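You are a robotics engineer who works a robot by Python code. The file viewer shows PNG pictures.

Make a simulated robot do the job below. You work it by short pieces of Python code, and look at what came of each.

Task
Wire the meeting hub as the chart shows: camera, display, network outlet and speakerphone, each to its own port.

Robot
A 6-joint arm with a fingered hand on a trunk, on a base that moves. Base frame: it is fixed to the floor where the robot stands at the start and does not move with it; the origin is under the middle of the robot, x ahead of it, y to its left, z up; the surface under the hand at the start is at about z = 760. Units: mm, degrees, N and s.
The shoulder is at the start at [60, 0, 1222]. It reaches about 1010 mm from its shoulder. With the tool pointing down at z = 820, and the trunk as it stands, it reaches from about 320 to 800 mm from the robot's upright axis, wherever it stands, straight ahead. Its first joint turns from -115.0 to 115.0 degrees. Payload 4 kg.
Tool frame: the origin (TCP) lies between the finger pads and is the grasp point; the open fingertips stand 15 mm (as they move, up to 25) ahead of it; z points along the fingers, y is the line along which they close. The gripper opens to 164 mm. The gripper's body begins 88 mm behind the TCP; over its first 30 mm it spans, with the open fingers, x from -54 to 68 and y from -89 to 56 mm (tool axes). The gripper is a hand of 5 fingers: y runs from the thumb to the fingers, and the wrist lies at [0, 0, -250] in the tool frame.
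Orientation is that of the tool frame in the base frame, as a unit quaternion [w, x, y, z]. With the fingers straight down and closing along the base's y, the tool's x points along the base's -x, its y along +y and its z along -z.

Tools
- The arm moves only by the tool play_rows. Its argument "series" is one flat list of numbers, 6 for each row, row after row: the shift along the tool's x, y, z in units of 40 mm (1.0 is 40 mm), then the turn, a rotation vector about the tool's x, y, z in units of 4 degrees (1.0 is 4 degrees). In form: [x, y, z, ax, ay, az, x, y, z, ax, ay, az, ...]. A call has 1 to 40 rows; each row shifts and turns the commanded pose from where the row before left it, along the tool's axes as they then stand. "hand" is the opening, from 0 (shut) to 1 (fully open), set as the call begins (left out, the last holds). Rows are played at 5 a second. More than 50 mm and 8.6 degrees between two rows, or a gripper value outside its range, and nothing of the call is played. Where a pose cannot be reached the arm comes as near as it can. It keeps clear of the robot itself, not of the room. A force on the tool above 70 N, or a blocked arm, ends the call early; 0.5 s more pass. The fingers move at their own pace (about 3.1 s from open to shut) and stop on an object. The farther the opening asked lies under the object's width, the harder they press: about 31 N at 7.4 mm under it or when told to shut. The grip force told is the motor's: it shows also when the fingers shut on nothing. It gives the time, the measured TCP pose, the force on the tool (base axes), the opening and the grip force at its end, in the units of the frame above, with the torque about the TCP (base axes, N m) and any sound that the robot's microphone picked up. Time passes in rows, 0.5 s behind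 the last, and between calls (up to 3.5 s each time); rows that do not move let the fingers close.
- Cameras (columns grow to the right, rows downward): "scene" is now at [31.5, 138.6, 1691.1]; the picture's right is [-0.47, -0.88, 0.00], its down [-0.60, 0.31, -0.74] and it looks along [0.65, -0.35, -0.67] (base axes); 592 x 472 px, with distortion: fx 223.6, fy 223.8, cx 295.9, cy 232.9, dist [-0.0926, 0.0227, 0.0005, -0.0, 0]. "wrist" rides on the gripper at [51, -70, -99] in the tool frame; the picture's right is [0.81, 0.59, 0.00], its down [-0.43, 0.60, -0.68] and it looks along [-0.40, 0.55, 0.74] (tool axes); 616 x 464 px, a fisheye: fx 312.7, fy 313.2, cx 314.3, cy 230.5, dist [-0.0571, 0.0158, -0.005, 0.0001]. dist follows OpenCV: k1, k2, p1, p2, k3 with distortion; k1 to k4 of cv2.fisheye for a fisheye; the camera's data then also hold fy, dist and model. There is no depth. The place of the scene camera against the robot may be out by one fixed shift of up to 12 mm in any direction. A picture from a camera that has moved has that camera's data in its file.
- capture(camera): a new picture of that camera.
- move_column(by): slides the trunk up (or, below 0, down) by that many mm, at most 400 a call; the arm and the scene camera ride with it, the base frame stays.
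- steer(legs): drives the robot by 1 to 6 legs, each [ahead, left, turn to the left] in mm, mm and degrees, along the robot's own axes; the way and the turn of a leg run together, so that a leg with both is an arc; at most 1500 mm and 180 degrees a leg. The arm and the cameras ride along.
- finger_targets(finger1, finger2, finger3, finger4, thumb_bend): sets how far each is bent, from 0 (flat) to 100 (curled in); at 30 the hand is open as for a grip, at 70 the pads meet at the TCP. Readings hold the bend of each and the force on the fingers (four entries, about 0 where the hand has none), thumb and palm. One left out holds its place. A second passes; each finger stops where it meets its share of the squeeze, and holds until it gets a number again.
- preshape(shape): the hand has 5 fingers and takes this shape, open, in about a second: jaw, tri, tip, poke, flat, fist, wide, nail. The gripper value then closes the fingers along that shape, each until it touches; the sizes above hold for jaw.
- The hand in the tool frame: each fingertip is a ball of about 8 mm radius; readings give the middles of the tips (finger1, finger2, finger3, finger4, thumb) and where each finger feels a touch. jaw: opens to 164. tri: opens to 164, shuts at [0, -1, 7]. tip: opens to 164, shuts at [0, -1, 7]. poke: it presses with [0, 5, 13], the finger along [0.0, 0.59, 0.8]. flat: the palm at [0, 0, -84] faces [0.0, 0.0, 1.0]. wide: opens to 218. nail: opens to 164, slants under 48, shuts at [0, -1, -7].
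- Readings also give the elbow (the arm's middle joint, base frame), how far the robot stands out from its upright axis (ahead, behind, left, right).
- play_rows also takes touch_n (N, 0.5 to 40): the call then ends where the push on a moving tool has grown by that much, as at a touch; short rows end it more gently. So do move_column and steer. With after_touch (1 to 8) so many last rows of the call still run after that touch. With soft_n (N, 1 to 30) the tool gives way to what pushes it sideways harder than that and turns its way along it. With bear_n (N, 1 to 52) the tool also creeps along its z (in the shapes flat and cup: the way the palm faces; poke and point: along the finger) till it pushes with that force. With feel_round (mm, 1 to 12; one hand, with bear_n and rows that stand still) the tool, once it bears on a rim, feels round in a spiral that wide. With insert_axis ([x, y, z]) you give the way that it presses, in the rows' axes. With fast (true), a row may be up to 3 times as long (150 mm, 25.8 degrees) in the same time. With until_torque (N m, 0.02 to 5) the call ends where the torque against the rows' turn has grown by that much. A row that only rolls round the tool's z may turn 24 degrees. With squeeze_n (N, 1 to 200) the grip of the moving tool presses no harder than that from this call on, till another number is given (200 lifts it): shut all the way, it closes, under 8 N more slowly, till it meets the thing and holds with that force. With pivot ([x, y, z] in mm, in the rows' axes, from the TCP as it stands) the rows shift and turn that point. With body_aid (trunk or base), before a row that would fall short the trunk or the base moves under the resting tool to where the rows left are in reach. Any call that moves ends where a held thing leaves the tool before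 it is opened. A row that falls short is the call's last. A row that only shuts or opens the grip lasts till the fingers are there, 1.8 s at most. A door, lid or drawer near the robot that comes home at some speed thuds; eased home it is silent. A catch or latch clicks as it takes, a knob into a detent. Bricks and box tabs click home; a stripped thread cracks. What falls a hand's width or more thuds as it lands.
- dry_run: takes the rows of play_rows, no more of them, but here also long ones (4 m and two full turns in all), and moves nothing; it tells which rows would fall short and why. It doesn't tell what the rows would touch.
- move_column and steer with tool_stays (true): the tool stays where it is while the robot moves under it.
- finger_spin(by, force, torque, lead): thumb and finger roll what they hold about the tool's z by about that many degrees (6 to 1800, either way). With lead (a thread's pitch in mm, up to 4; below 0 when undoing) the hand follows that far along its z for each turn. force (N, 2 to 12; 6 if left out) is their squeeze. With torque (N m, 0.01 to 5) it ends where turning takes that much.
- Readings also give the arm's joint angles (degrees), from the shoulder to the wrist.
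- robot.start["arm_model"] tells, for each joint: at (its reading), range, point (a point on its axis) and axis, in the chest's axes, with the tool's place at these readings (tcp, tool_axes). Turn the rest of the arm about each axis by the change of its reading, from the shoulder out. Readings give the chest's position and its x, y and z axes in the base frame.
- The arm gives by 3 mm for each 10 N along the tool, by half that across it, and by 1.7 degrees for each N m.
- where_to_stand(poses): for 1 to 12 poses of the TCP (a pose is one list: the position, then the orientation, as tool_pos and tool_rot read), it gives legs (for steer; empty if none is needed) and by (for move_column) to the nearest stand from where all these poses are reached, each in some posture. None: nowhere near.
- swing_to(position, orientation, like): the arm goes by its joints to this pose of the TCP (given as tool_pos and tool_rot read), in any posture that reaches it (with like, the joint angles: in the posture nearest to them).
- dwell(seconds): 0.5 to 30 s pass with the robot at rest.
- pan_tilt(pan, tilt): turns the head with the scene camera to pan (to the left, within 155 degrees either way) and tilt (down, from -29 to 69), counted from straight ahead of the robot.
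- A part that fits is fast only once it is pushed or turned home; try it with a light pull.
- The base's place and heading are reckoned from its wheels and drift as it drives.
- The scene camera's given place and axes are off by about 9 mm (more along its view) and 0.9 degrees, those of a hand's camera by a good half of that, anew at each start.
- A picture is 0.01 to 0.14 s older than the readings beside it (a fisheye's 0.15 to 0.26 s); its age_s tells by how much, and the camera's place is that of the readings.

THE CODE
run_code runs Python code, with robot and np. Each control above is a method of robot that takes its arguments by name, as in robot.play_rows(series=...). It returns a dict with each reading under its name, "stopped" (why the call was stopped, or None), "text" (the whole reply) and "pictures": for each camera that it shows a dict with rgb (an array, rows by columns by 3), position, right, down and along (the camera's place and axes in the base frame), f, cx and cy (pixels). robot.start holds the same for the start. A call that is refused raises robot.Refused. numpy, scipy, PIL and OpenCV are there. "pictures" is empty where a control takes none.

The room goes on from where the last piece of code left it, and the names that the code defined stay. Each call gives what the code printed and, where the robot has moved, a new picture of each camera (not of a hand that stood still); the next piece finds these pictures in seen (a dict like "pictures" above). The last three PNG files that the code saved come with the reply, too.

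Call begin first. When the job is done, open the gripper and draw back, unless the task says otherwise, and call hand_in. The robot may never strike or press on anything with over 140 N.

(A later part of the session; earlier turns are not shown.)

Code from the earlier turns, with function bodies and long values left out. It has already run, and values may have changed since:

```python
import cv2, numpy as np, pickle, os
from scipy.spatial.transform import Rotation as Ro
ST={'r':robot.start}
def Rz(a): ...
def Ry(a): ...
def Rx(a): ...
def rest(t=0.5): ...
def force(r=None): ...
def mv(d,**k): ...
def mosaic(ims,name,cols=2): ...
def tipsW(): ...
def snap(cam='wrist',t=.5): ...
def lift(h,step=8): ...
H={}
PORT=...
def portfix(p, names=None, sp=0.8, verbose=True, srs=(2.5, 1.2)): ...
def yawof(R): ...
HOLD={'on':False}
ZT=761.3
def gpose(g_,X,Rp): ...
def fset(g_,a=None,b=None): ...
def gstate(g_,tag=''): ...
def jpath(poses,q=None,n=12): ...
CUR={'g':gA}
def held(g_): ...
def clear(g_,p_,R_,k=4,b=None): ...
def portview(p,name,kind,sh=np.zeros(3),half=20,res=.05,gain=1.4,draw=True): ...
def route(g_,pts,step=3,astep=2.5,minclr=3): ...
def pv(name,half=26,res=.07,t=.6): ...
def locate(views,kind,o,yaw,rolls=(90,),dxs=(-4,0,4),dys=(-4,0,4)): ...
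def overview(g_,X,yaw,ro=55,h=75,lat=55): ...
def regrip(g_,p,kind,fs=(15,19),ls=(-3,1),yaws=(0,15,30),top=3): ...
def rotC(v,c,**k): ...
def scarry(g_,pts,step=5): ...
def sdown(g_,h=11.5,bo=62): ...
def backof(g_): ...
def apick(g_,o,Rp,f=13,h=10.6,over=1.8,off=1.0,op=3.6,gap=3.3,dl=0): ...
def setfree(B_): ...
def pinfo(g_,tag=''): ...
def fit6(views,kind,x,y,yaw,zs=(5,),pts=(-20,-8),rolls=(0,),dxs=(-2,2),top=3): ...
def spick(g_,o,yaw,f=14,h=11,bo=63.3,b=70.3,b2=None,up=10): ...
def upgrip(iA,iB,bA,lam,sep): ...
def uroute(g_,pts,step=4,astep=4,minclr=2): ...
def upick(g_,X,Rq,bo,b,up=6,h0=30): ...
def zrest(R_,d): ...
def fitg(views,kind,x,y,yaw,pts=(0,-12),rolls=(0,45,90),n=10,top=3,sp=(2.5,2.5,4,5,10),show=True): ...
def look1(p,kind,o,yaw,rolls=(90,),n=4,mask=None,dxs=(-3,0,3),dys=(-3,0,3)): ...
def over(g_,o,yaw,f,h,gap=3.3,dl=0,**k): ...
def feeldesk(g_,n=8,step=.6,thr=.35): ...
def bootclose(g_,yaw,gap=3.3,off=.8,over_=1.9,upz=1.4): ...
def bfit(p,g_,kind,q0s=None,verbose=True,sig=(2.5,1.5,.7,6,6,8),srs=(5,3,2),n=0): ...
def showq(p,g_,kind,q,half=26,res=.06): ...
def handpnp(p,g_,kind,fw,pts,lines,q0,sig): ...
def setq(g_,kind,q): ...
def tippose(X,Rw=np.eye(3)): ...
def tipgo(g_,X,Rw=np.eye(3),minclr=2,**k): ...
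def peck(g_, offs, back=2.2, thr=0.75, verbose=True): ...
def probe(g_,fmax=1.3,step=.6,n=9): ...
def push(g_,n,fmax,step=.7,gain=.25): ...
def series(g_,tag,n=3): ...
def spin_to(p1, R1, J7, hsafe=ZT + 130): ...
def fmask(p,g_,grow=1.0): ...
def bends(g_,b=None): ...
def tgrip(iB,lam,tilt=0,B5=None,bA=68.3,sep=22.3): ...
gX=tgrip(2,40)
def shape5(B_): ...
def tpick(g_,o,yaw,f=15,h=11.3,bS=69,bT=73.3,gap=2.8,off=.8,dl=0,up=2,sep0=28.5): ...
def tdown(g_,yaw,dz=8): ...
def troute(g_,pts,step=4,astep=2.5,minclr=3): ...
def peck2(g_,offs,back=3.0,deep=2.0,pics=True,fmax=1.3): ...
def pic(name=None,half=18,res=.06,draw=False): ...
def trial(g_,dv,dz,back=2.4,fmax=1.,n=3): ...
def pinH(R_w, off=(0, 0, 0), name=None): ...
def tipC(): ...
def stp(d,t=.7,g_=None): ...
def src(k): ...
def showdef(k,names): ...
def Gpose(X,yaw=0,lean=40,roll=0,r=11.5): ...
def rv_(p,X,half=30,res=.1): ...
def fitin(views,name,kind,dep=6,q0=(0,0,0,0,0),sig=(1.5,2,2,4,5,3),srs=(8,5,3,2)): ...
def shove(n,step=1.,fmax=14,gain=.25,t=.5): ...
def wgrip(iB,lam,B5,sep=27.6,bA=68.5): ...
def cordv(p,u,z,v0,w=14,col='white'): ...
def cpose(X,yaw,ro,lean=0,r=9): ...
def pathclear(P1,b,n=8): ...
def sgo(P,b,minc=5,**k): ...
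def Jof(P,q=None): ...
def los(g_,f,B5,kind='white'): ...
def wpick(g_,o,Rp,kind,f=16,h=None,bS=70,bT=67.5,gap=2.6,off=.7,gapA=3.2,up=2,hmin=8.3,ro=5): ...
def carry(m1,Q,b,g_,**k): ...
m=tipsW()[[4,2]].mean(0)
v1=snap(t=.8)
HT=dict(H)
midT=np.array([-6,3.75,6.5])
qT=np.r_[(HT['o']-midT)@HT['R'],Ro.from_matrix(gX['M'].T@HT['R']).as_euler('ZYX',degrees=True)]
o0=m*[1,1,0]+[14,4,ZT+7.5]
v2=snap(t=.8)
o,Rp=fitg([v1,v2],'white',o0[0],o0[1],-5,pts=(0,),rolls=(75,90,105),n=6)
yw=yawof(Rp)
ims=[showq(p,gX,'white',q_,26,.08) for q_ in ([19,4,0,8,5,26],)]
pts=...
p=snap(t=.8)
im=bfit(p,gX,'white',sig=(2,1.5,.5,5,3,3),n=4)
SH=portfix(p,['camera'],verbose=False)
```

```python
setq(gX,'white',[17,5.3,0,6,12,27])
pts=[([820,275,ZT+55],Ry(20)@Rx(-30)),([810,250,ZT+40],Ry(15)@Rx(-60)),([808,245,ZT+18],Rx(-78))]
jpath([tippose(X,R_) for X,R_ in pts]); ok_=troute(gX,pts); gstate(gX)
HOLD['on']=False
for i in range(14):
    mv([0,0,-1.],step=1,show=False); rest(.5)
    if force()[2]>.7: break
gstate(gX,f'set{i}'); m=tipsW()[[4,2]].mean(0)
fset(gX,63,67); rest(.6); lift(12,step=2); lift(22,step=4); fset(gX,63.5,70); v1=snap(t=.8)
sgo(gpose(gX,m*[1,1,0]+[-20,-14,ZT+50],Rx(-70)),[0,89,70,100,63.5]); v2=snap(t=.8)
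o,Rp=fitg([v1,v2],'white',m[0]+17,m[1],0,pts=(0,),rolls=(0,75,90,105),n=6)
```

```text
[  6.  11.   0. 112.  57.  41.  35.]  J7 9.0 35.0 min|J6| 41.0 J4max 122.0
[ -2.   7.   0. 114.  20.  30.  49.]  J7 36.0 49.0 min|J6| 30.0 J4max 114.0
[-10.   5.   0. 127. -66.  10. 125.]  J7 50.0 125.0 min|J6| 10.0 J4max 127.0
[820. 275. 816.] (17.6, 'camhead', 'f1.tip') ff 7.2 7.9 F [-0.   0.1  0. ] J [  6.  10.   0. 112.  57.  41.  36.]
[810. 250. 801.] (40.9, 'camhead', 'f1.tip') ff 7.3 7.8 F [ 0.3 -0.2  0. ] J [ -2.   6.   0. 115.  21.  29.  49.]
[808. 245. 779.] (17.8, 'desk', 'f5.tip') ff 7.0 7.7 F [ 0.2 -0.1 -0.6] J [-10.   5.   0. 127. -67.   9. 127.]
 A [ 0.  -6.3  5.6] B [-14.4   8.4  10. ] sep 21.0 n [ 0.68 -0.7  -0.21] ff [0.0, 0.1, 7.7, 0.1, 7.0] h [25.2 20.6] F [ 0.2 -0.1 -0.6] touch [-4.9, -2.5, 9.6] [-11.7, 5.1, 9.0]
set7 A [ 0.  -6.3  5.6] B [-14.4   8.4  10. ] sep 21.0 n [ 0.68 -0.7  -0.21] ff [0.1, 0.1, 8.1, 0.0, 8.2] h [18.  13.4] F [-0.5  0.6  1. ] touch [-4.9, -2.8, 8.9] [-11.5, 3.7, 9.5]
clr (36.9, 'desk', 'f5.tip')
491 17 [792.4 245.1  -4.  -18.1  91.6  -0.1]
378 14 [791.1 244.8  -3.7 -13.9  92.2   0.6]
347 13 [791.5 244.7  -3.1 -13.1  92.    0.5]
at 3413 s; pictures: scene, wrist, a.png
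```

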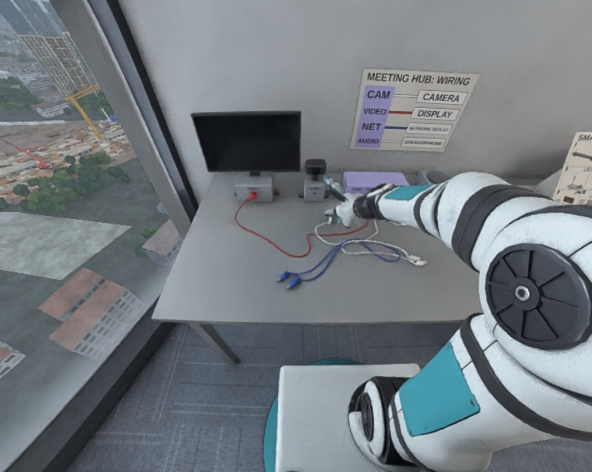

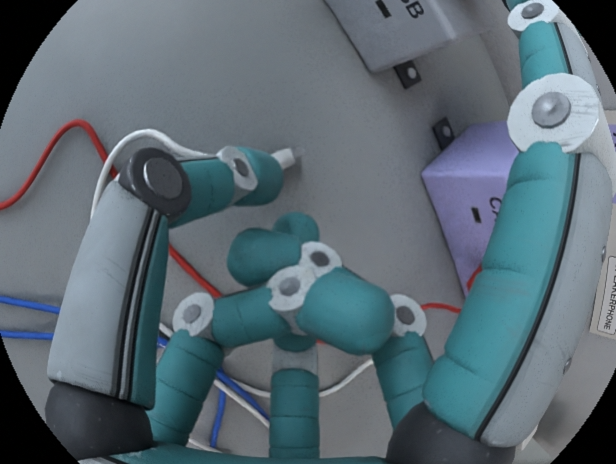

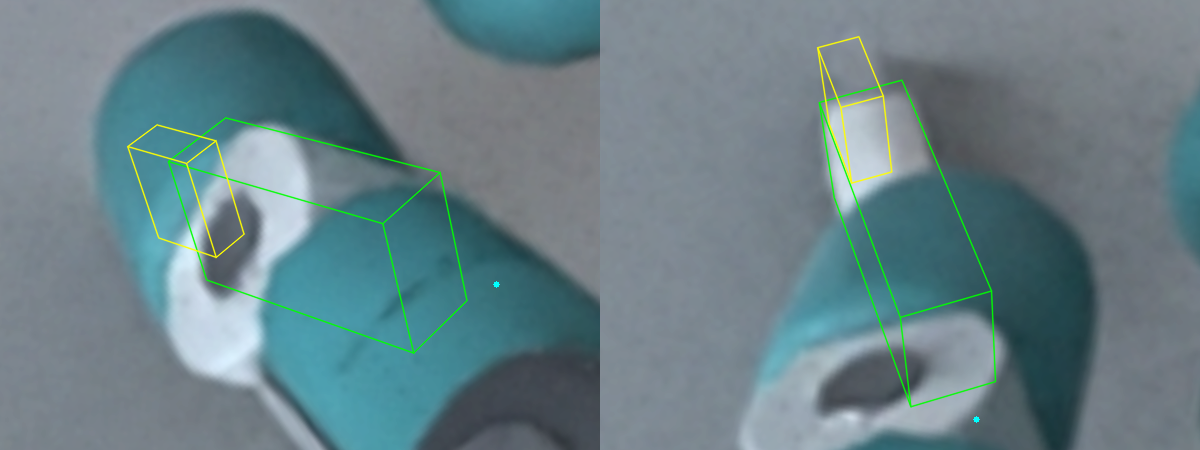

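```python
def seeplug(o0,yw,kind='white',rolls=(75,90,105),pts=(0,),n=5):
    fset(gX,52,70); b=[0,89,70,100,52]; o0=np.array([o0[0],o0[1],ZT])
    sgo(gpose(gX,o0+Rz(yw)@[-14,-6,45],Rz(yw)@Rx(-68)),b); a_=snap(t=.7)
    sgo(gpose(gX,o0+Rz(yw)@[-30,8,42],Rz(yw)@Rx(-90)),b); b_=snap(t=.7)
    return fitg([a_,b_],kind,o0[0],o0[1],yw,pts=pts,rolls=rolls,n=n),(a_,b_)
(o,Rp),vv=seeplug([794,245],-4)
```

```text
clr (34.6, 'desk', 'f3.tip')
clr (27.4, 'desk', 'f5.tip')
1552 56 [792.6 244.6  -8.7  -1.3  90.6   0.1]
1500 54 [792.6 244.6  -8.8  -1.3  90.6   0.1]
1498 54 [792.5 244.6  -8.8  -1.4  90.6   0.2]
at 3418 s; pictures: scene, wrist, a.png
```

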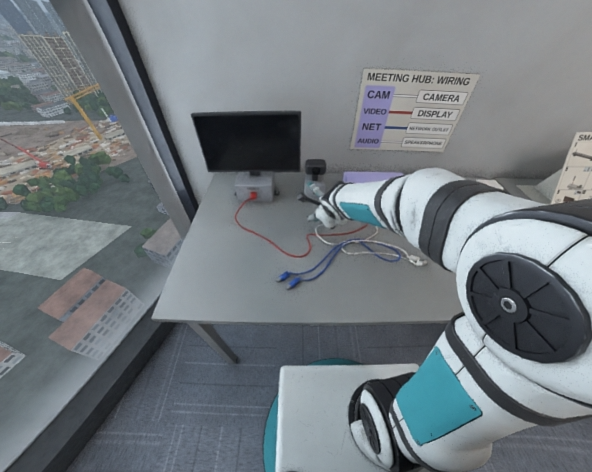

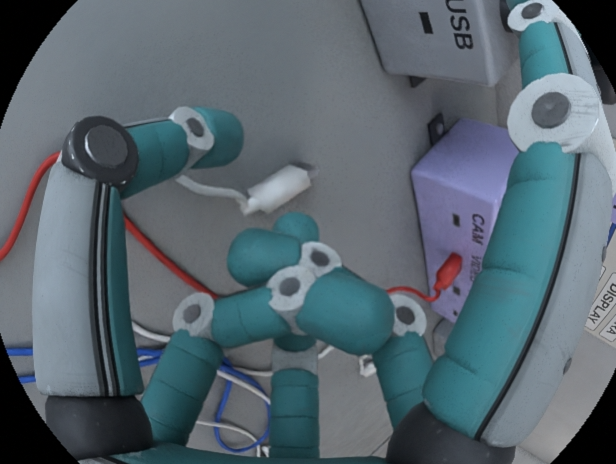

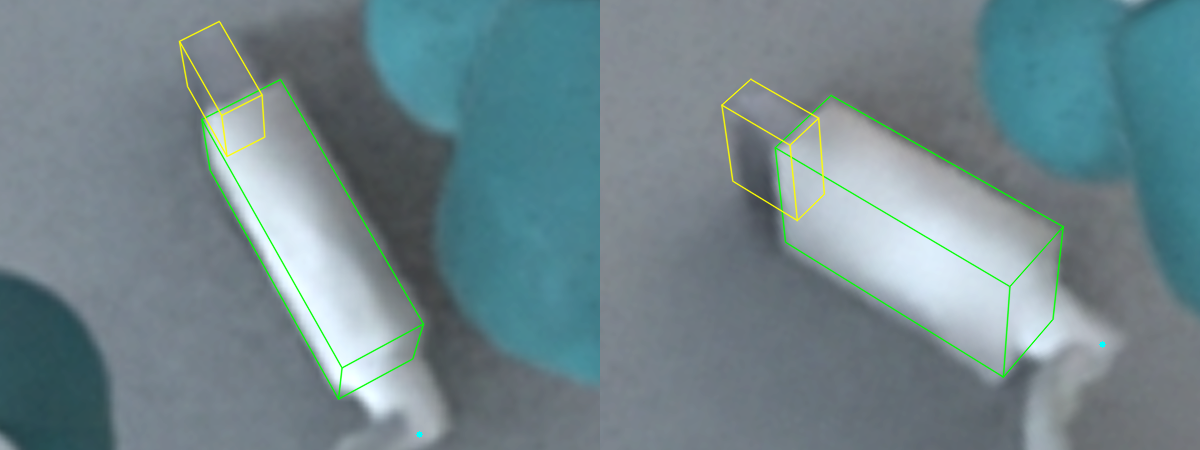

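```python
gX0=gX; gX=tgrip(2,46); gX['B5']=[0,87,67.4,100,68.3]
for q_ in ([18,4.5,0,3,4,27],):
    R_=gX['M']@Rz(q_[3])@Ry(q_[4])@Rx(q_[5]); H.update(o=midT+R_@np.array(q_[:3]),R=R_)
    for nm in ('camera','CAM','speaker'): print(nm,clear(gX,*tippose(PORT[nm]+[14,0,0]),k=3,b=[0,87,66.5,100,72]))
yw=yawof(Rp); tpick(gX,o,yw,f=18.5,h=10.9,bS=70,bT=71.8); p=snap(t=.5)
ims=[bfit(p,gX,'white',[[18,4,0,y,4,27] for y in (-2,4,10)],sig=(2.5,1.5,.5,6,4,4),n=4)]; mosaic(ims,'a.png',1); print(ST['r']['bend'])
```

```text
camera [(-1.1, 'camhead', 'f1.tip'), (3.6, 'cambase', 'f3.tip'), (4.8, 'desk', 'f3.1')]
CAM [(3.6, 'hub', 'f3.tip'), (4.8, 'desk', 'f3.1'), (79.8, 'wall', 'f1.tip')]
speaker [(3.6, 'spk', 'f3.tip'), (4.8, 'desk', 'f3.1'), (71.6, 'lan', 'f2.0')]
[(2.5, 'desk', 'f3.tip'), (39.2, 'cambase', 'f1.tip'), (52.7, 'camhead', 'f1.tip')] 63.60000000000012
err [ 0.7 -0.4  1.6]
down A [  0.1 -20.5   5.1] B [-5.2  6.3  6.9] sep 27.4 n [ 0.19 -0.98 -0.07] ff [0.0, 0.1, 0.0, 0.0, 0.1] h [10.2 11.3] F [-0.3 -0.4 -0.2] touch None None
shut A [-0.4  0.2  3.3] B [-8.7 15.8 10. ] sep 18.9 n [ 0.44 -0.83 -0.35] ff [0.1, 0.1, 10.8, 0.0, 9.2] h [16.5  9.6] F [0.  0.2 0.5] touch [-4.1, 3.4, 8.5] [-8.3, 12.0, 10.0]
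lift A [-0.4 -1.8  3.9] B [-11.2  12.6   9.8] sep 18.9 n [ 0.57 -0.76 -0.31] ff [0.1, 0.1, 8.8, 0.0, 8.1] h [18.4 10.1] F [ 0.3 -0.  -0.1] touch [-4.4, 0.8, 7.7] [-8.4, 10.4, 9.3]
lift A [-0.4 -1.8  3.9] B [-11.2  12.6   9.8] sep 18.9 n [ 0.57 -0.76 -0.31] ff [0.1, 0.0, 8.7, 0.0, 8.1] h [22.6 14.3] F [ 0.1  0.2 -0.2] touch [-3.1, 1.3, 7.6] [-8.5, 10.4, 8.6]
[(619, 23, [19.0, 2.5, 0.5, 0.5, 0.2, 23.8]), (588, 22, [19.0, 2.6, 0.4, 0.3, 0.3, 23.0]), (588, 22, [19.2, 2.6, 0.5, 1.2, 1.4, 23.4])] world ypr [ -8.8   0.6 -66.2]
[0.0, 87.0, 64.0, 100.0, 76.0]
at 3433 s; pictures: scene, wrist, a.png
```

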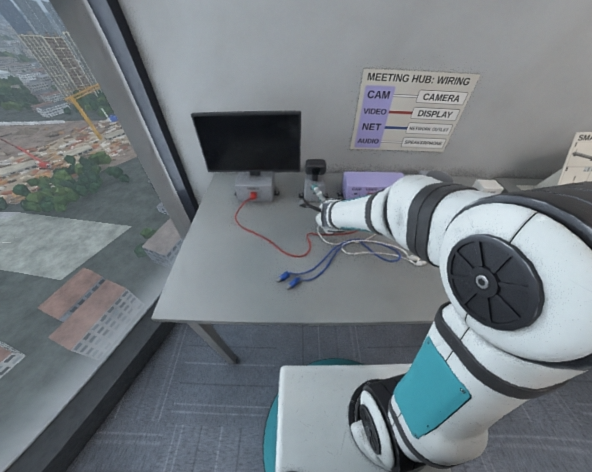

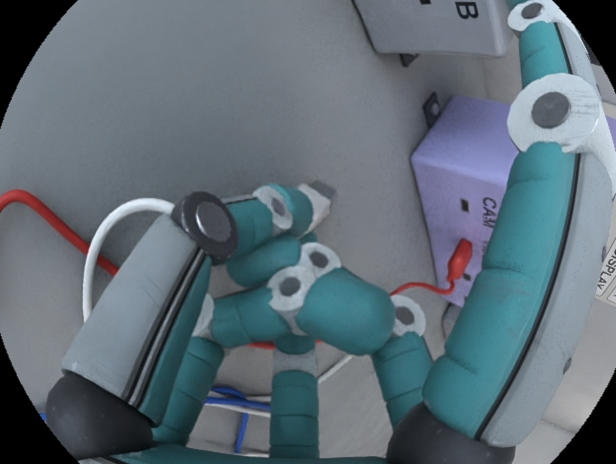

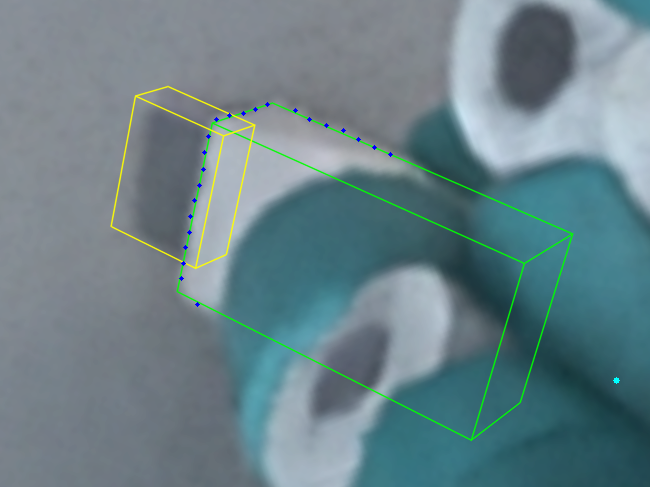

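```python
HOLD['on']=True; setq(gX,'white',[19.2,2.8,0,1,4,25]); gX['B5']=[0,87,66,100,73]
print(clear(gX,*tippose(PORT['camera']+[8,0,0]),k=3))
pts=[([805,250,ZT+40],Ry(24)@Rx(-60)),([815,275,ZT+55],Ry(20)@Rx(-30)),([835,296,ZT+58],Ry(8)),(PORT['camera']+[-12,0,3],Ry(0))]
jpath([tippose(X,R_) for X,R_ in pts]); ok_=troute(gX,pts); p=snap(t=.8); gstate(gX)
q0=gX['q'].copy(); im=bfit(p,gX,'white',sig=(2,1.5,.3,5,3,3),n=4); SH=portfix(p,['camera'],verbose=False); print('sh',SH.round(1),'tip',tipC().round(1))
mosaic([im,portview(p,'camera','white',SH,half=22,res=.07)],'a.png',2)
```

```text
[(-1.8, 'camhead', 'f1.tip'), (4.3, 'desk', 'f3.1'), (11.8, 'cambase', 'f3.tip')]
[ -5.   9.   0. 109.   7.  39.  71.]  J7 71.0 152.0 min|J6| 14.0 J4max 127.0
[  3.   8.   0. 114.  51.  37.  49.]  J7 49.0 70.0 min|J6| 36.0 J4max 114.0
[  8.  15.   0. 124. 106.  50.   9.]  J7 9.0 45.0 min|J6| 37.0 J4max 124.0
[  7.  23.   0. 120. 116.  54.  -5.]  J7 -5.0 8.0 min|J6| 50.0 J4max 123.0
[805. 250. 801.] (27.2, 'camhead', 'f1.tip') ff 8.7 8.8 F [ 0.3 -0.5 -0.3] J [ -4.   9.   0. 109.   8.  39.  71.]
[815. 275. 816.] (15.8, 'camhead', 'f1.tip') ff 8.4 8.5 F [ 0.  -0.3  0.2] J [  3.   8.   0. 114.  51.  36.  50.]
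[835. 296. 819.] (22.4, 'camhead', 'f1.tip') ff 8.3 8.2 F [-0.2 -0.1 -0.4] J [  8.  14.   0. 124. 106.  50.   9.]
TOO CLOSE [872.  299.5 807.6] [(0.2, 'camhead', 'f1.tip'), (7.3, 'desk', 'f3.1')]
 A [ 0.3 -0.9  3.5] B [-15.5   9.3   9.8] sep 19.8 n [ 0.8  -0.51 -0.32] ff [0.0, 0.1, 8.2, 0.0, 8.2] h [70.5 52.1] F [ 0.2 -0.   0. ] touch [-5.0, 1.1, 7.5] [-11.5, 8.3, 9.2]
[(41, 3, [17.2, 0.9, -0.0, 6.3, 8.6, 38.6]), (40, 3, [18.4, 0.4, 0.0, 7.2, 15.7, 34.8]), (40, 3, [17.1, 1.2, -0.0, 6.3, 6.8, 36.8])] world ypr [ 2.6 14.4 13.4]
sh [-0.2 -1.4 -1.1] tip [-52.4  -2.7  12.7]
at 3444 s; pictures: scene, wrist, a.png
```

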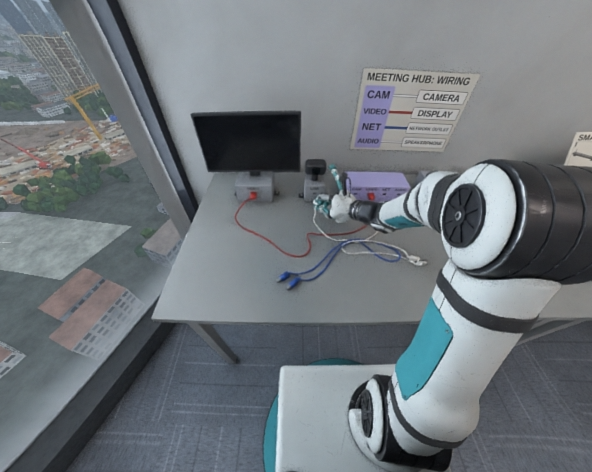

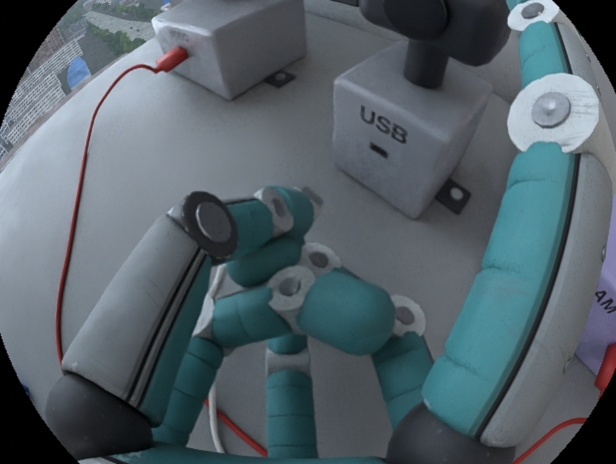

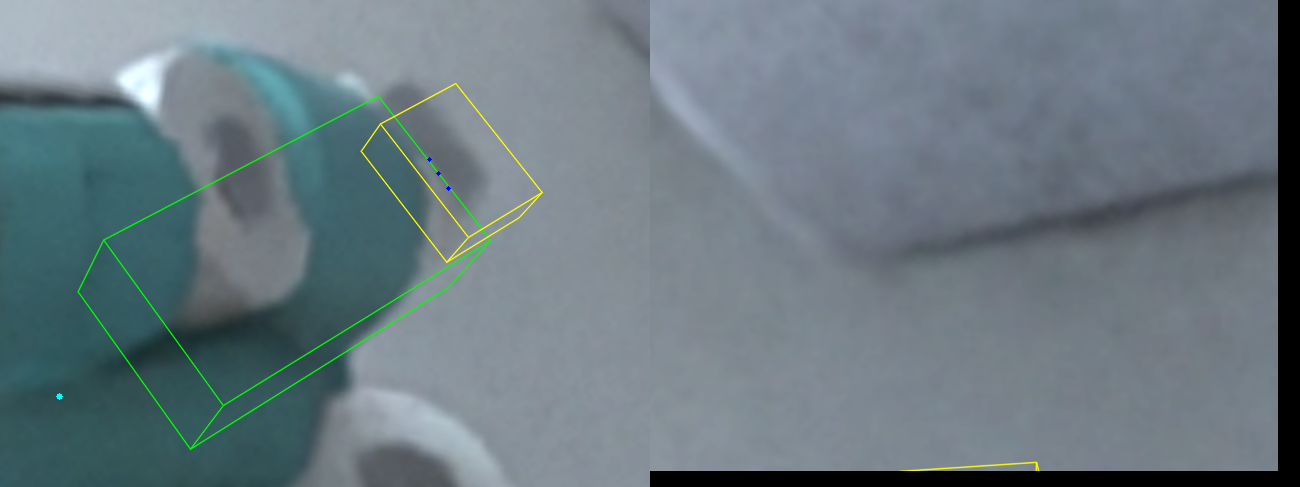

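```python
rest(3); gstate(gX); rest(3); gstate(gX)
setq(gX,'white',[18,2.5,0,4,14,37]); BN=[0,87,66,100,73]
for yw_ in (0,-5,-10):
    for d_ in (0,8):
        P=tippose(PORT['camera']+[d_,0,0],Rz(yw_)); print(yw_,d_,clear(None,*P,k=3,b=BN),((P[0]+P[1]@np.array(ST['r']['fingertips'][0]))-PORT['camera']).round(0))
print(clear(None,*tippose(PORT['CAM']+[8,0,0]),k=3,b=BN))
p=snap(); mosaic([showq(p,gX,'white',gX['q'],26,.08)],'a.png',1)
```

```text
A [ 0.3 -0.9  3.5] B [-15.5   9.3   9.8] sep 19.8 n [ 0.8  -0.51 -0.32] ff [0.0, 0.1, 8.4, 0.0, 8.2] h [70.5 52.1] F [-0.  -0.  -0.1] touch [-5.3, 1.2, 8.3] [-11.5, 8.2, 9.2]
 A [ 0.3 -0.9  3.5] B [-15.5   9.3   9.8] sep 19.8 n [ 0.8  -0.51 -0.32] ff [0.0, 0.1, 8.3, 0.0, 8.2] h [70.5 52.1] F [-0.1  0.  -0.2] touch [-4.6, 1.3, 8.3] [-11.2, 8.7, 8.0]
0 0 [(7.3, 'desk', 'f3.1'), (8.2, 'camhead', 'f1.tip'), (15.5, 'cambase', 'f3.tip')] [  6. -21. 121.]
0 8 [(5.8, 'camhead', 'f1.tip'), (7.3, 'desk', 'f3.1'), (7.5, 'cambase', 'f3.tip')] [ 14. -21. 121.]
-5 0 [(7.3, 'desk', 'f3.1'), (9.3, 'camhead', 'f1.tip'), (16.1, 'cambase', 'f3.tip')] [  4. -22. 121.]
-5 8 [(6.0, 'camhead', 'f1.tip'), (7.3, 'desk', 'f3.1'), (8.1, 'cambase', 'f3.tip')] [ 12. -22. 121.]
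-10 0 [(7.3, 'desk', 'f3.1'), (10.5, 'camhead', 'f1.tip'), (16.5, 'cambase', 'f3.tip')] [  2. -22. 121.]
-10 8 [(6.5, 'camhead', 'f1.tip'), (7.3, 'desk', 'f3.1'), (8.5, 'cambase', 'f3.tip')] [ 10. -22. 121.]
[(7.3, 'desk', 'f3.1'), (7.5, 'hub', 'f3.tip'), (101.0, 'wall', 'f1.tip')]
at 3450 s; pictures: scene, wrist, a.png
```

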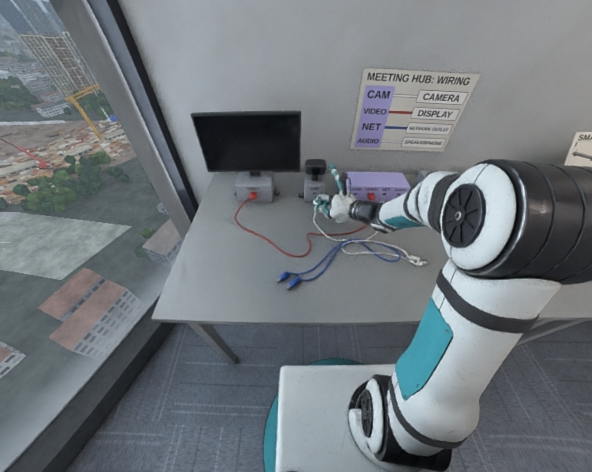

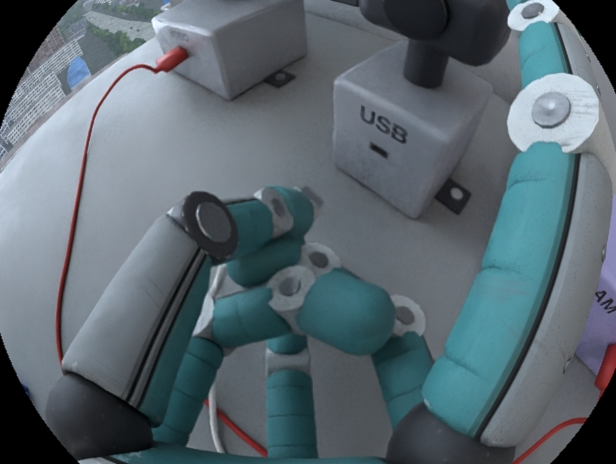

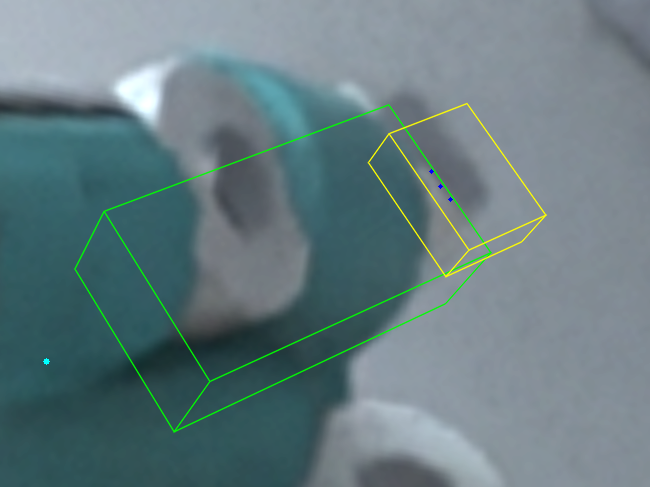

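```python
setq(gX,'white',[17.8,4.6,0,8,15,38]); gX['B5']=BN
ok_=troute(gX,[(PORT['camera']+[-25,0,8],Ry(2)),(PORT['camera']+SH+[-8,0,0],Ry(0))]); p=snap(t=.8)
SH=portfix(p,['camera'],verbose=False); print('sh',SH.round(1),'tip',tipC().round(1)); gstate(gX)
ims=[showq(p,gX,'white',gX['q'],24,.08),portview(p,'camera','white',SH,half=18,res=.06),portview(p,'camera','white',SH,half=18,res=.06,draw=False)]
mosaic(ims,'a.png',3)
```

```text
[859. 300. 813.] (15.6, 'desk', 'f3.1') ff 8.1 8.2 F [ 0.  -0.4 -0.2] J [  6.  19.   0. 124. 122.  54. -25.]
[876. 298. 804.] (4.5, 'desk', 'f3.1') ff 8.2 8.3 F [ 0.1 -0.4 -0.2] J [  6.  23.   0. 122. 124.  55. -28.]
sh [ 0.3 -0.7 -1.1] tip [-9.4 -0.2  1.8]
 A [ 0.3 -0.9  3.5] B [-15.3  10.7   9.8] sep 20.4 n [ 0.76 -0.57 -0.31] ff [0.0, 0.0, 8.4, 0.0, 8.3] h [53.8 33.6] F [ 0.1 -0.2  0.2] touch [-4.7, 1.2, 8.0] [-12.1, 6.1, 9.0]
at 3456 s; pictures: scene, wrist, a.png
```

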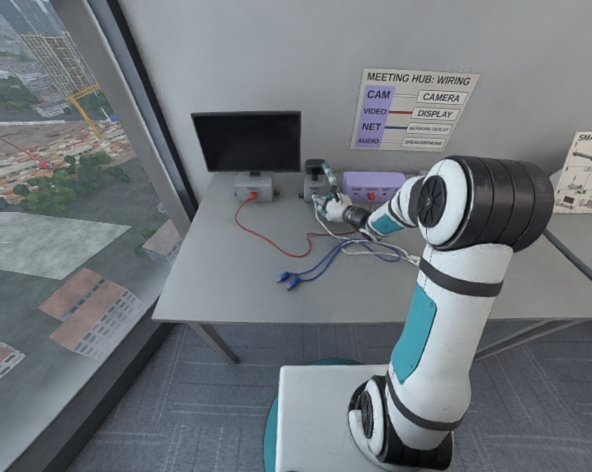

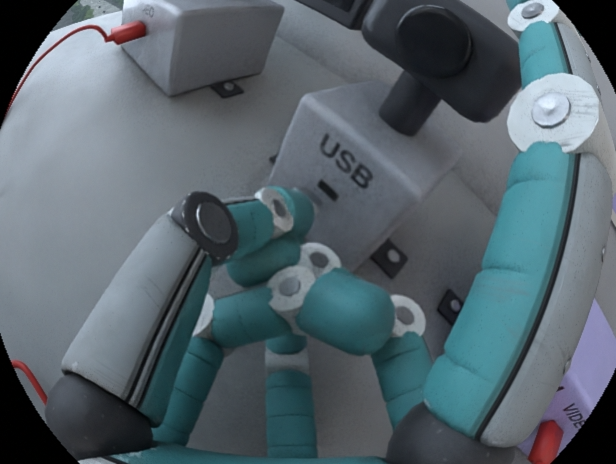

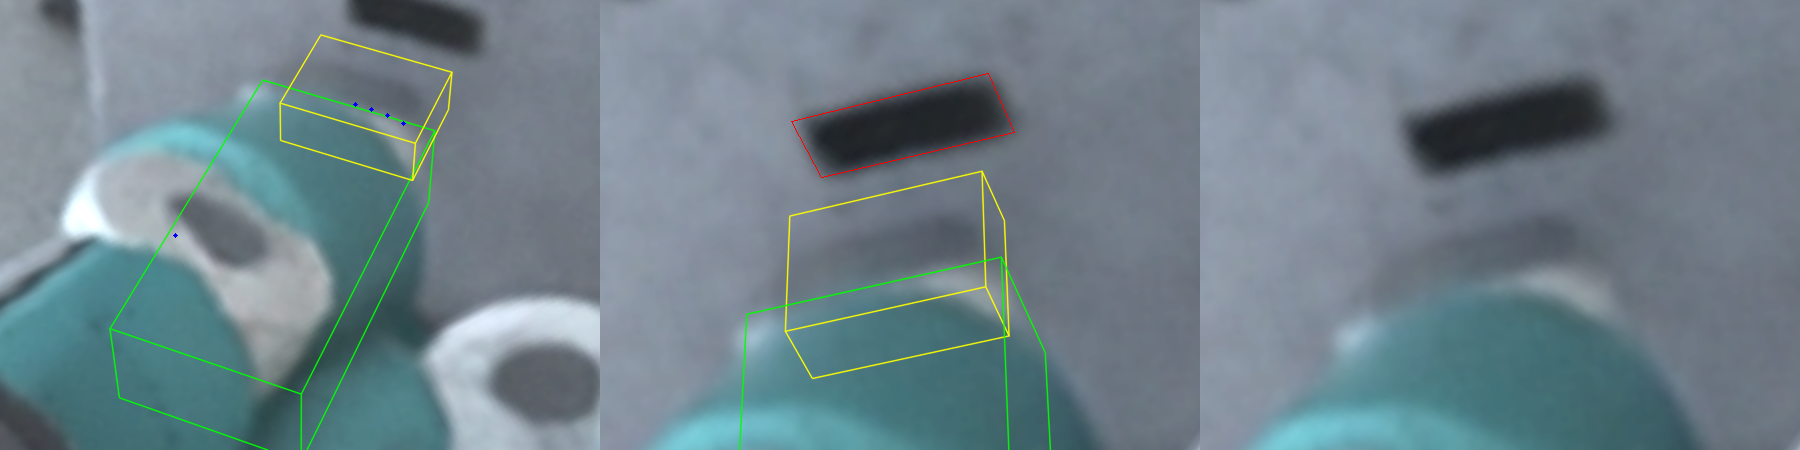

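```python
mv([5.5,-.8,-1.],step=1,show=False); rest(.6); ims=[pic()]
for k in range(4):
    tot,F=probe(gX,fmax=1.,step=.45,n=4); print(tipC().round(1),F.round(1),ST['r']['finger forces']); ims.append(pic())
    if -F[0]>1.: break
mosaic(ims,'a.png',3); gstate(gX)
```

```text
[-2.6 -1.   0.8] [-1.8  0.1  0. ] [0.1, 0.1, 8.5, 0.0, 8.6, 0.0]
 A [ 0.3 -0.9  3.5] B [-16.7   9.2   9.3] sep 20.6 n [ 0.82 -0.49 -0.28] ff [0.1, 0.1, 8.5, 0.0, 8.6] h [53.3 32.8] F [-1.8  0.1  0. ] touch [-5.3, 1.2, 8.0] [-12.0, 6.3, 9.0]
at 3462 s; pictures: scene, wrist, a.png
```

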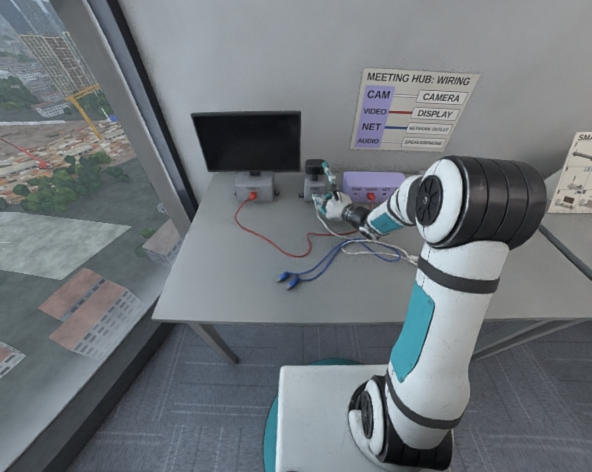

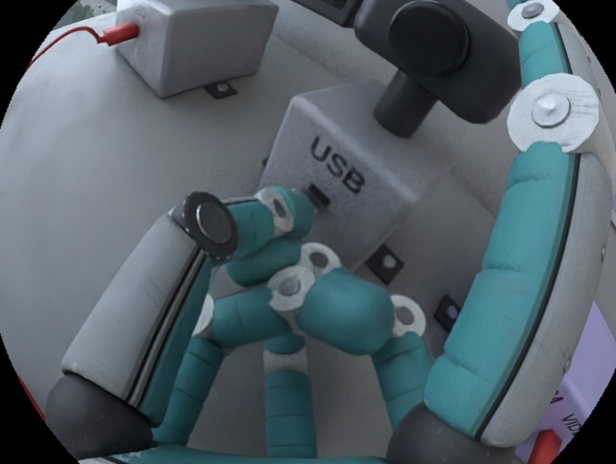

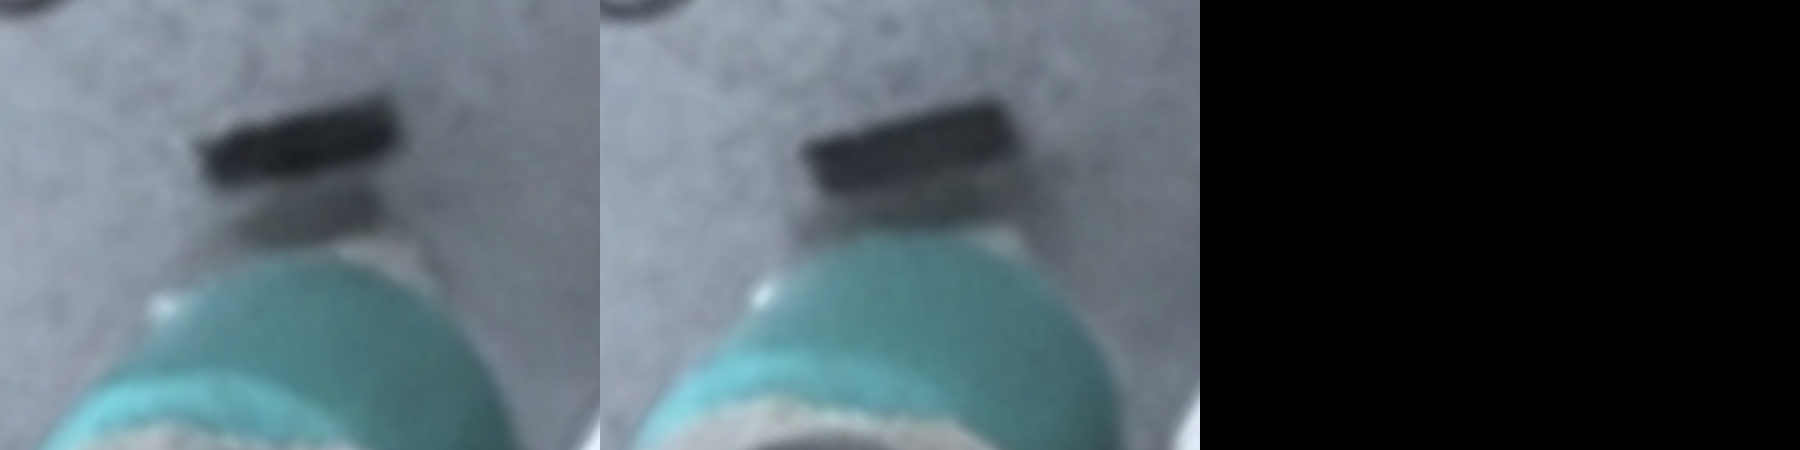

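```python
pinH(Ry(6),(0.6,2.0,-4.4)); mv([-3.5,0,0],step=1,show=False)
tipgo(gX,PORT['camera']+SH+[-2.5,0,0],step=1.2,astep=1.5); rest(.6); ims=[pic()]; gstate(gX)
for k in range(3):
    tot,F=probe(gX,fmax=1.,step=.45,n=4); print(tipC().round(1),F.round(1),ST['r']['finger forces']); ims.append(pic())
    if -F[0]>1.: break
mosaic(ims,'a.png',3); gstate(gX)
```

```text
[(3.4, 'desk', 'f3.1'), (20.2, 'cambase', 'f3.tip'), (30.8, 'camhead', 'f1.tip')]
 A [ 0.3 -0.9  3.5] B [-16.7   9.2   9.3] sep 20.6 n [ 0.82 -0.49 -0.28] ff [0.0, 0.0, 8.5, 0.1, 8.5] h [53.2 32.9] F [-0.4 -0.1 -0.3] touch [-4.8, 0.9, 7.9] [-11.4, 7.4, 9.0]
[-0.7  0.  -0. ] [-0.3 -0.  -0.2] [0.0, 0.0, 8.5, 0.1, 8.5, 0.0]
[ 1.1  0.  -0. ] [-0.2 -0.3 -0.3] [0.0, 0.1, 8.5, 0.0, 8.3, 0.0]
[ 2.  0. -0.] [-1.2 -0.4 -0.2] [0.1, 0.0, 8.6, 0.0, 8.8, 0.0]
 A [ 0.3 -0.9  3.5] B [-17.    9.2   8.9] sep 20.7 n [ 0.83 -0.49 -0.26] ff [0.1, 0.0, 8.6, 0.0, 8.8] h [53.6 33.1] F [-1.2 -0.4 -0.2] touch [-4.9, 1.7, 7.8] [-11.9, 6.9, 8.8]
at 3475 s; pictures: scene, wrist, a.png
```

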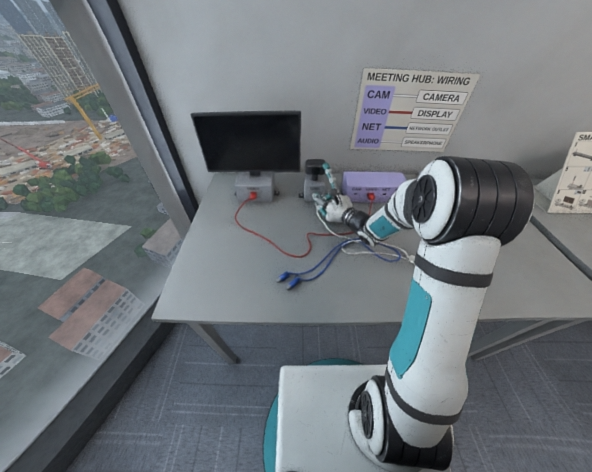

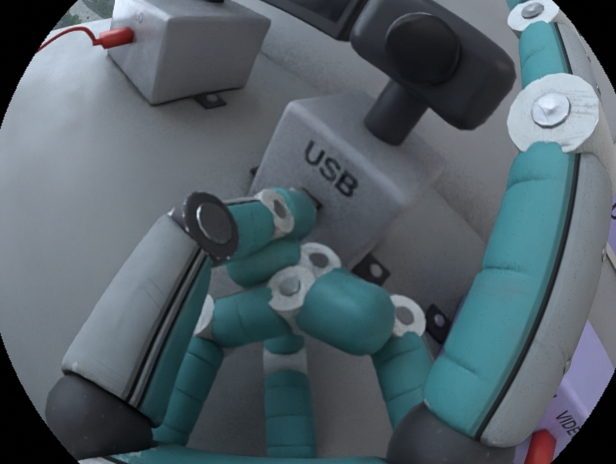

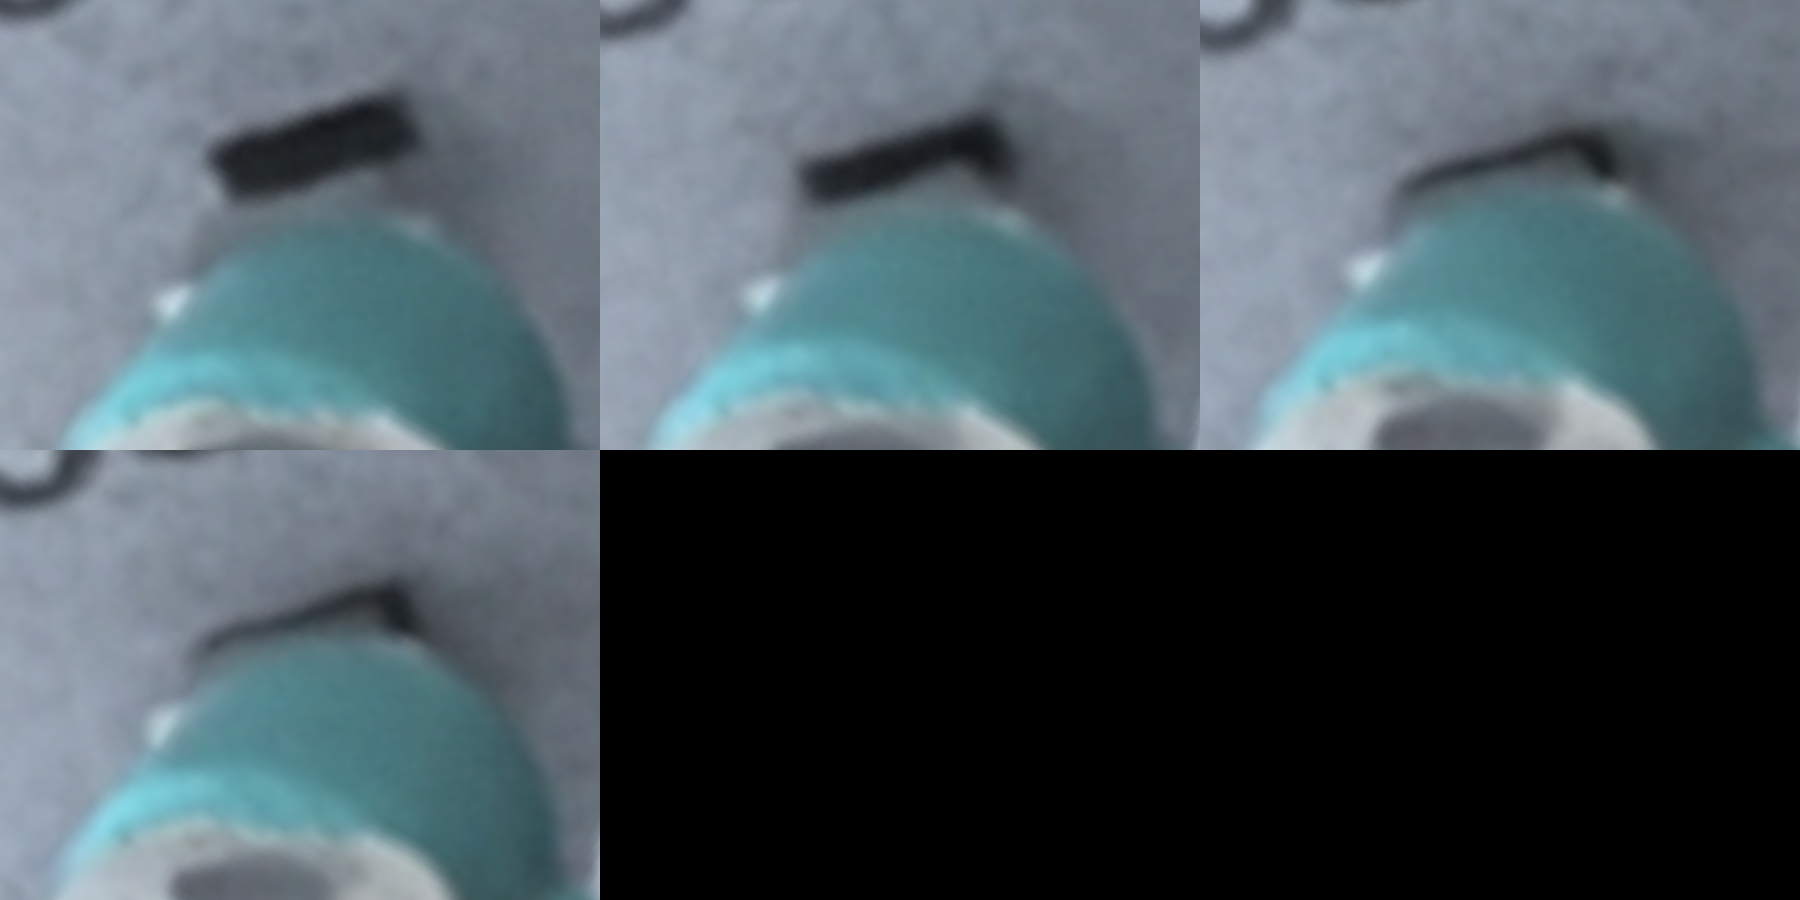

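```python
stp([0,-.8,.3]); ims=[]
for k in range(12):
    F,s=stp([.7,0,float(np.clip(.3*(force()[2]+.2),-.3,.3))*(abs(force()[2]+.2)>.7)],t=.5)
    if k%2: ims.append(pic())
    if s or -F[0]>6.2 or not held(gX) or abs(F[1])>2.5: break
ims.append(pic()); mosaic(ims[-6:],'a.png',3); gstate(gX); print((tipsW()-PORT['camera']).round(1)[[4,2]])
```

```text
[ 2.  -0.8  0.3] F [-0.4 -0.2 -0.1] ff 8.5 8.5 
[ 2.7 -0.8  0.3] F [-1.4 -0.5 -0.1] ff 8.7 8.5 
[ 3.4 -0.8  0.3] F [-2.4 -1.   0.4] ff 9.0 8.6 
[ 4.1 -0.8  0.3] F [-3.8 -1.8  0.6] ff 9.6 8.9 
[ 4.8 -0.8  0.6] F [-4.2 -1.3  0.8] ff 10.2 9.0 
[ 5.5 -0.8  0.8] F [-4.3 -1.7  0.4] ff 9.5 9.1 
[ 6.2 -0.8  0.8] F [-4.6 -2.   0.1] ff 9.4 9.2 
[ 6.9 -0.8  0.8] F [-4.7 -1.7  0.7] ff 10.0 9.1 
[ 7.6 -0.8  1.1] F [-6.3 -2.8  0.7] ff 10.8 9.5 
 A [1.  0.3 1.6] B [-18.3   7.6   9.6] sep 22.1 n [ 0.87 -0.33 -0.36] ff [0.1, 0.0, 9.5, 0.0, 10.8] h [55.4 34.3] F [-6.3 -2.8  0.7] touch [-4.4, 1.0, 9.0] [-13.9, 4.8, 7.9]
[[-25.  -11.8  12.1]
 [-22.2  -6.   -9. ]]
at 3485 s; pictures: scene, wrist, a.png
```

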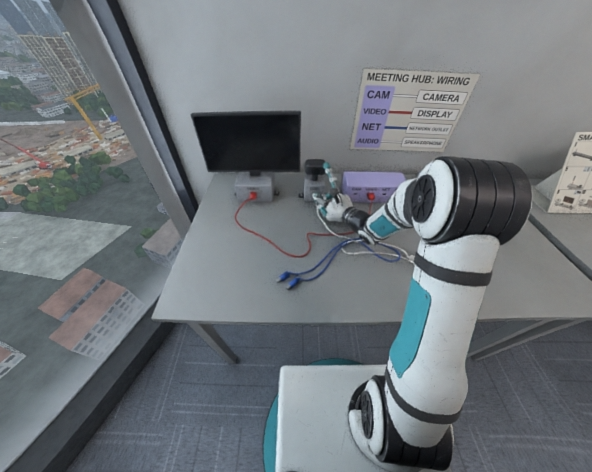

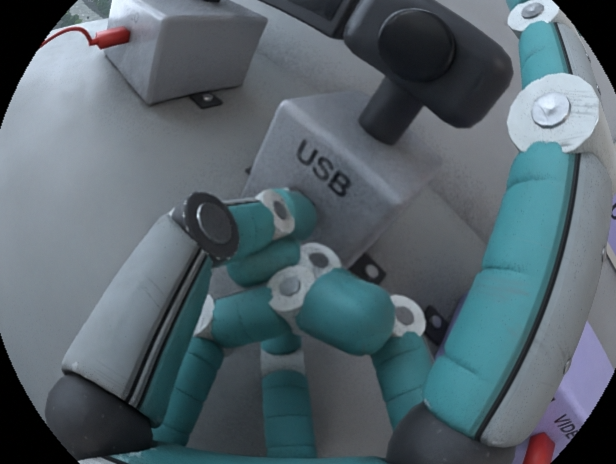

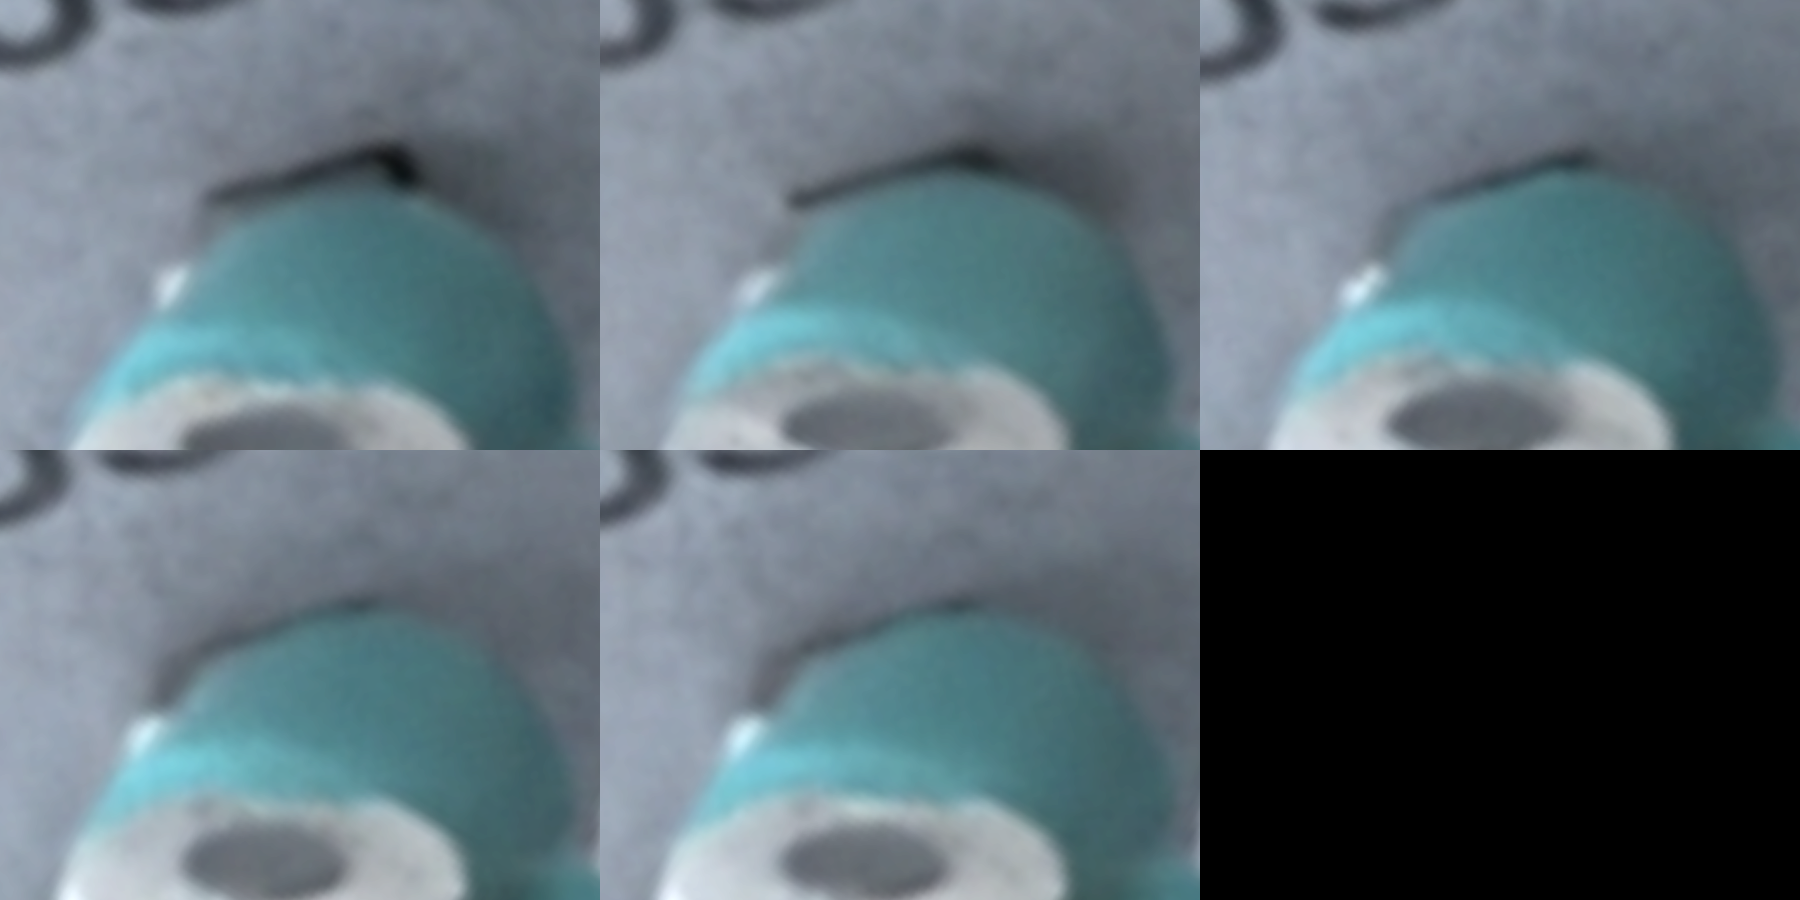

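```python
ims=[]
stp([-1.5,0,0]); ims.append(pic())
for k in range(4):
    F,s=stp([0,.9,0],t=.5); ims.append(pic())
    if abs(F[1])>3.2 or not held(gX): break
mosaic(ims,'a.png',3); gstate(gX); print((tipsW()-PORT['camera']).round(1)[[4,2]])
```

```text
[ 6.1 -0.8  1.1] F [-3.4 -0.9  0.7] ff 10.6 9.3 
[6.1 0.1 1.1] F [-3.7 -2.1  1.2] ff 10.8 9.4 
[6.1 1.  1.1] F [-5.2 -2.7  1.2] ff 11.1 9.3 
[6.1 1.9 1.1] F [-4.6 -2.7  0.5] ff 10.5 9.2 
[6.1 2.8 1.1] F [-3.5 -2.1  0.9] ff 10.6 9.2 
 A [1.  0.3 1.6] B [-19.1   5.4   7.8] sep 21.6 n [ 0.93 -0.24 -0.29] ff [0.0, 0.0, 9.2, 0.0, 10.6] h [55.1 34.6] F [-3.5 -2.1  0.9] touch [-5.1, 1.8, 8.5] [-14.2, 4.9, 7.0]
[[-26.   -8.   11.8]
 [-26.   -1.3  -8.7]]
at 3491 s; pictures: scene, wrist, a.png
```

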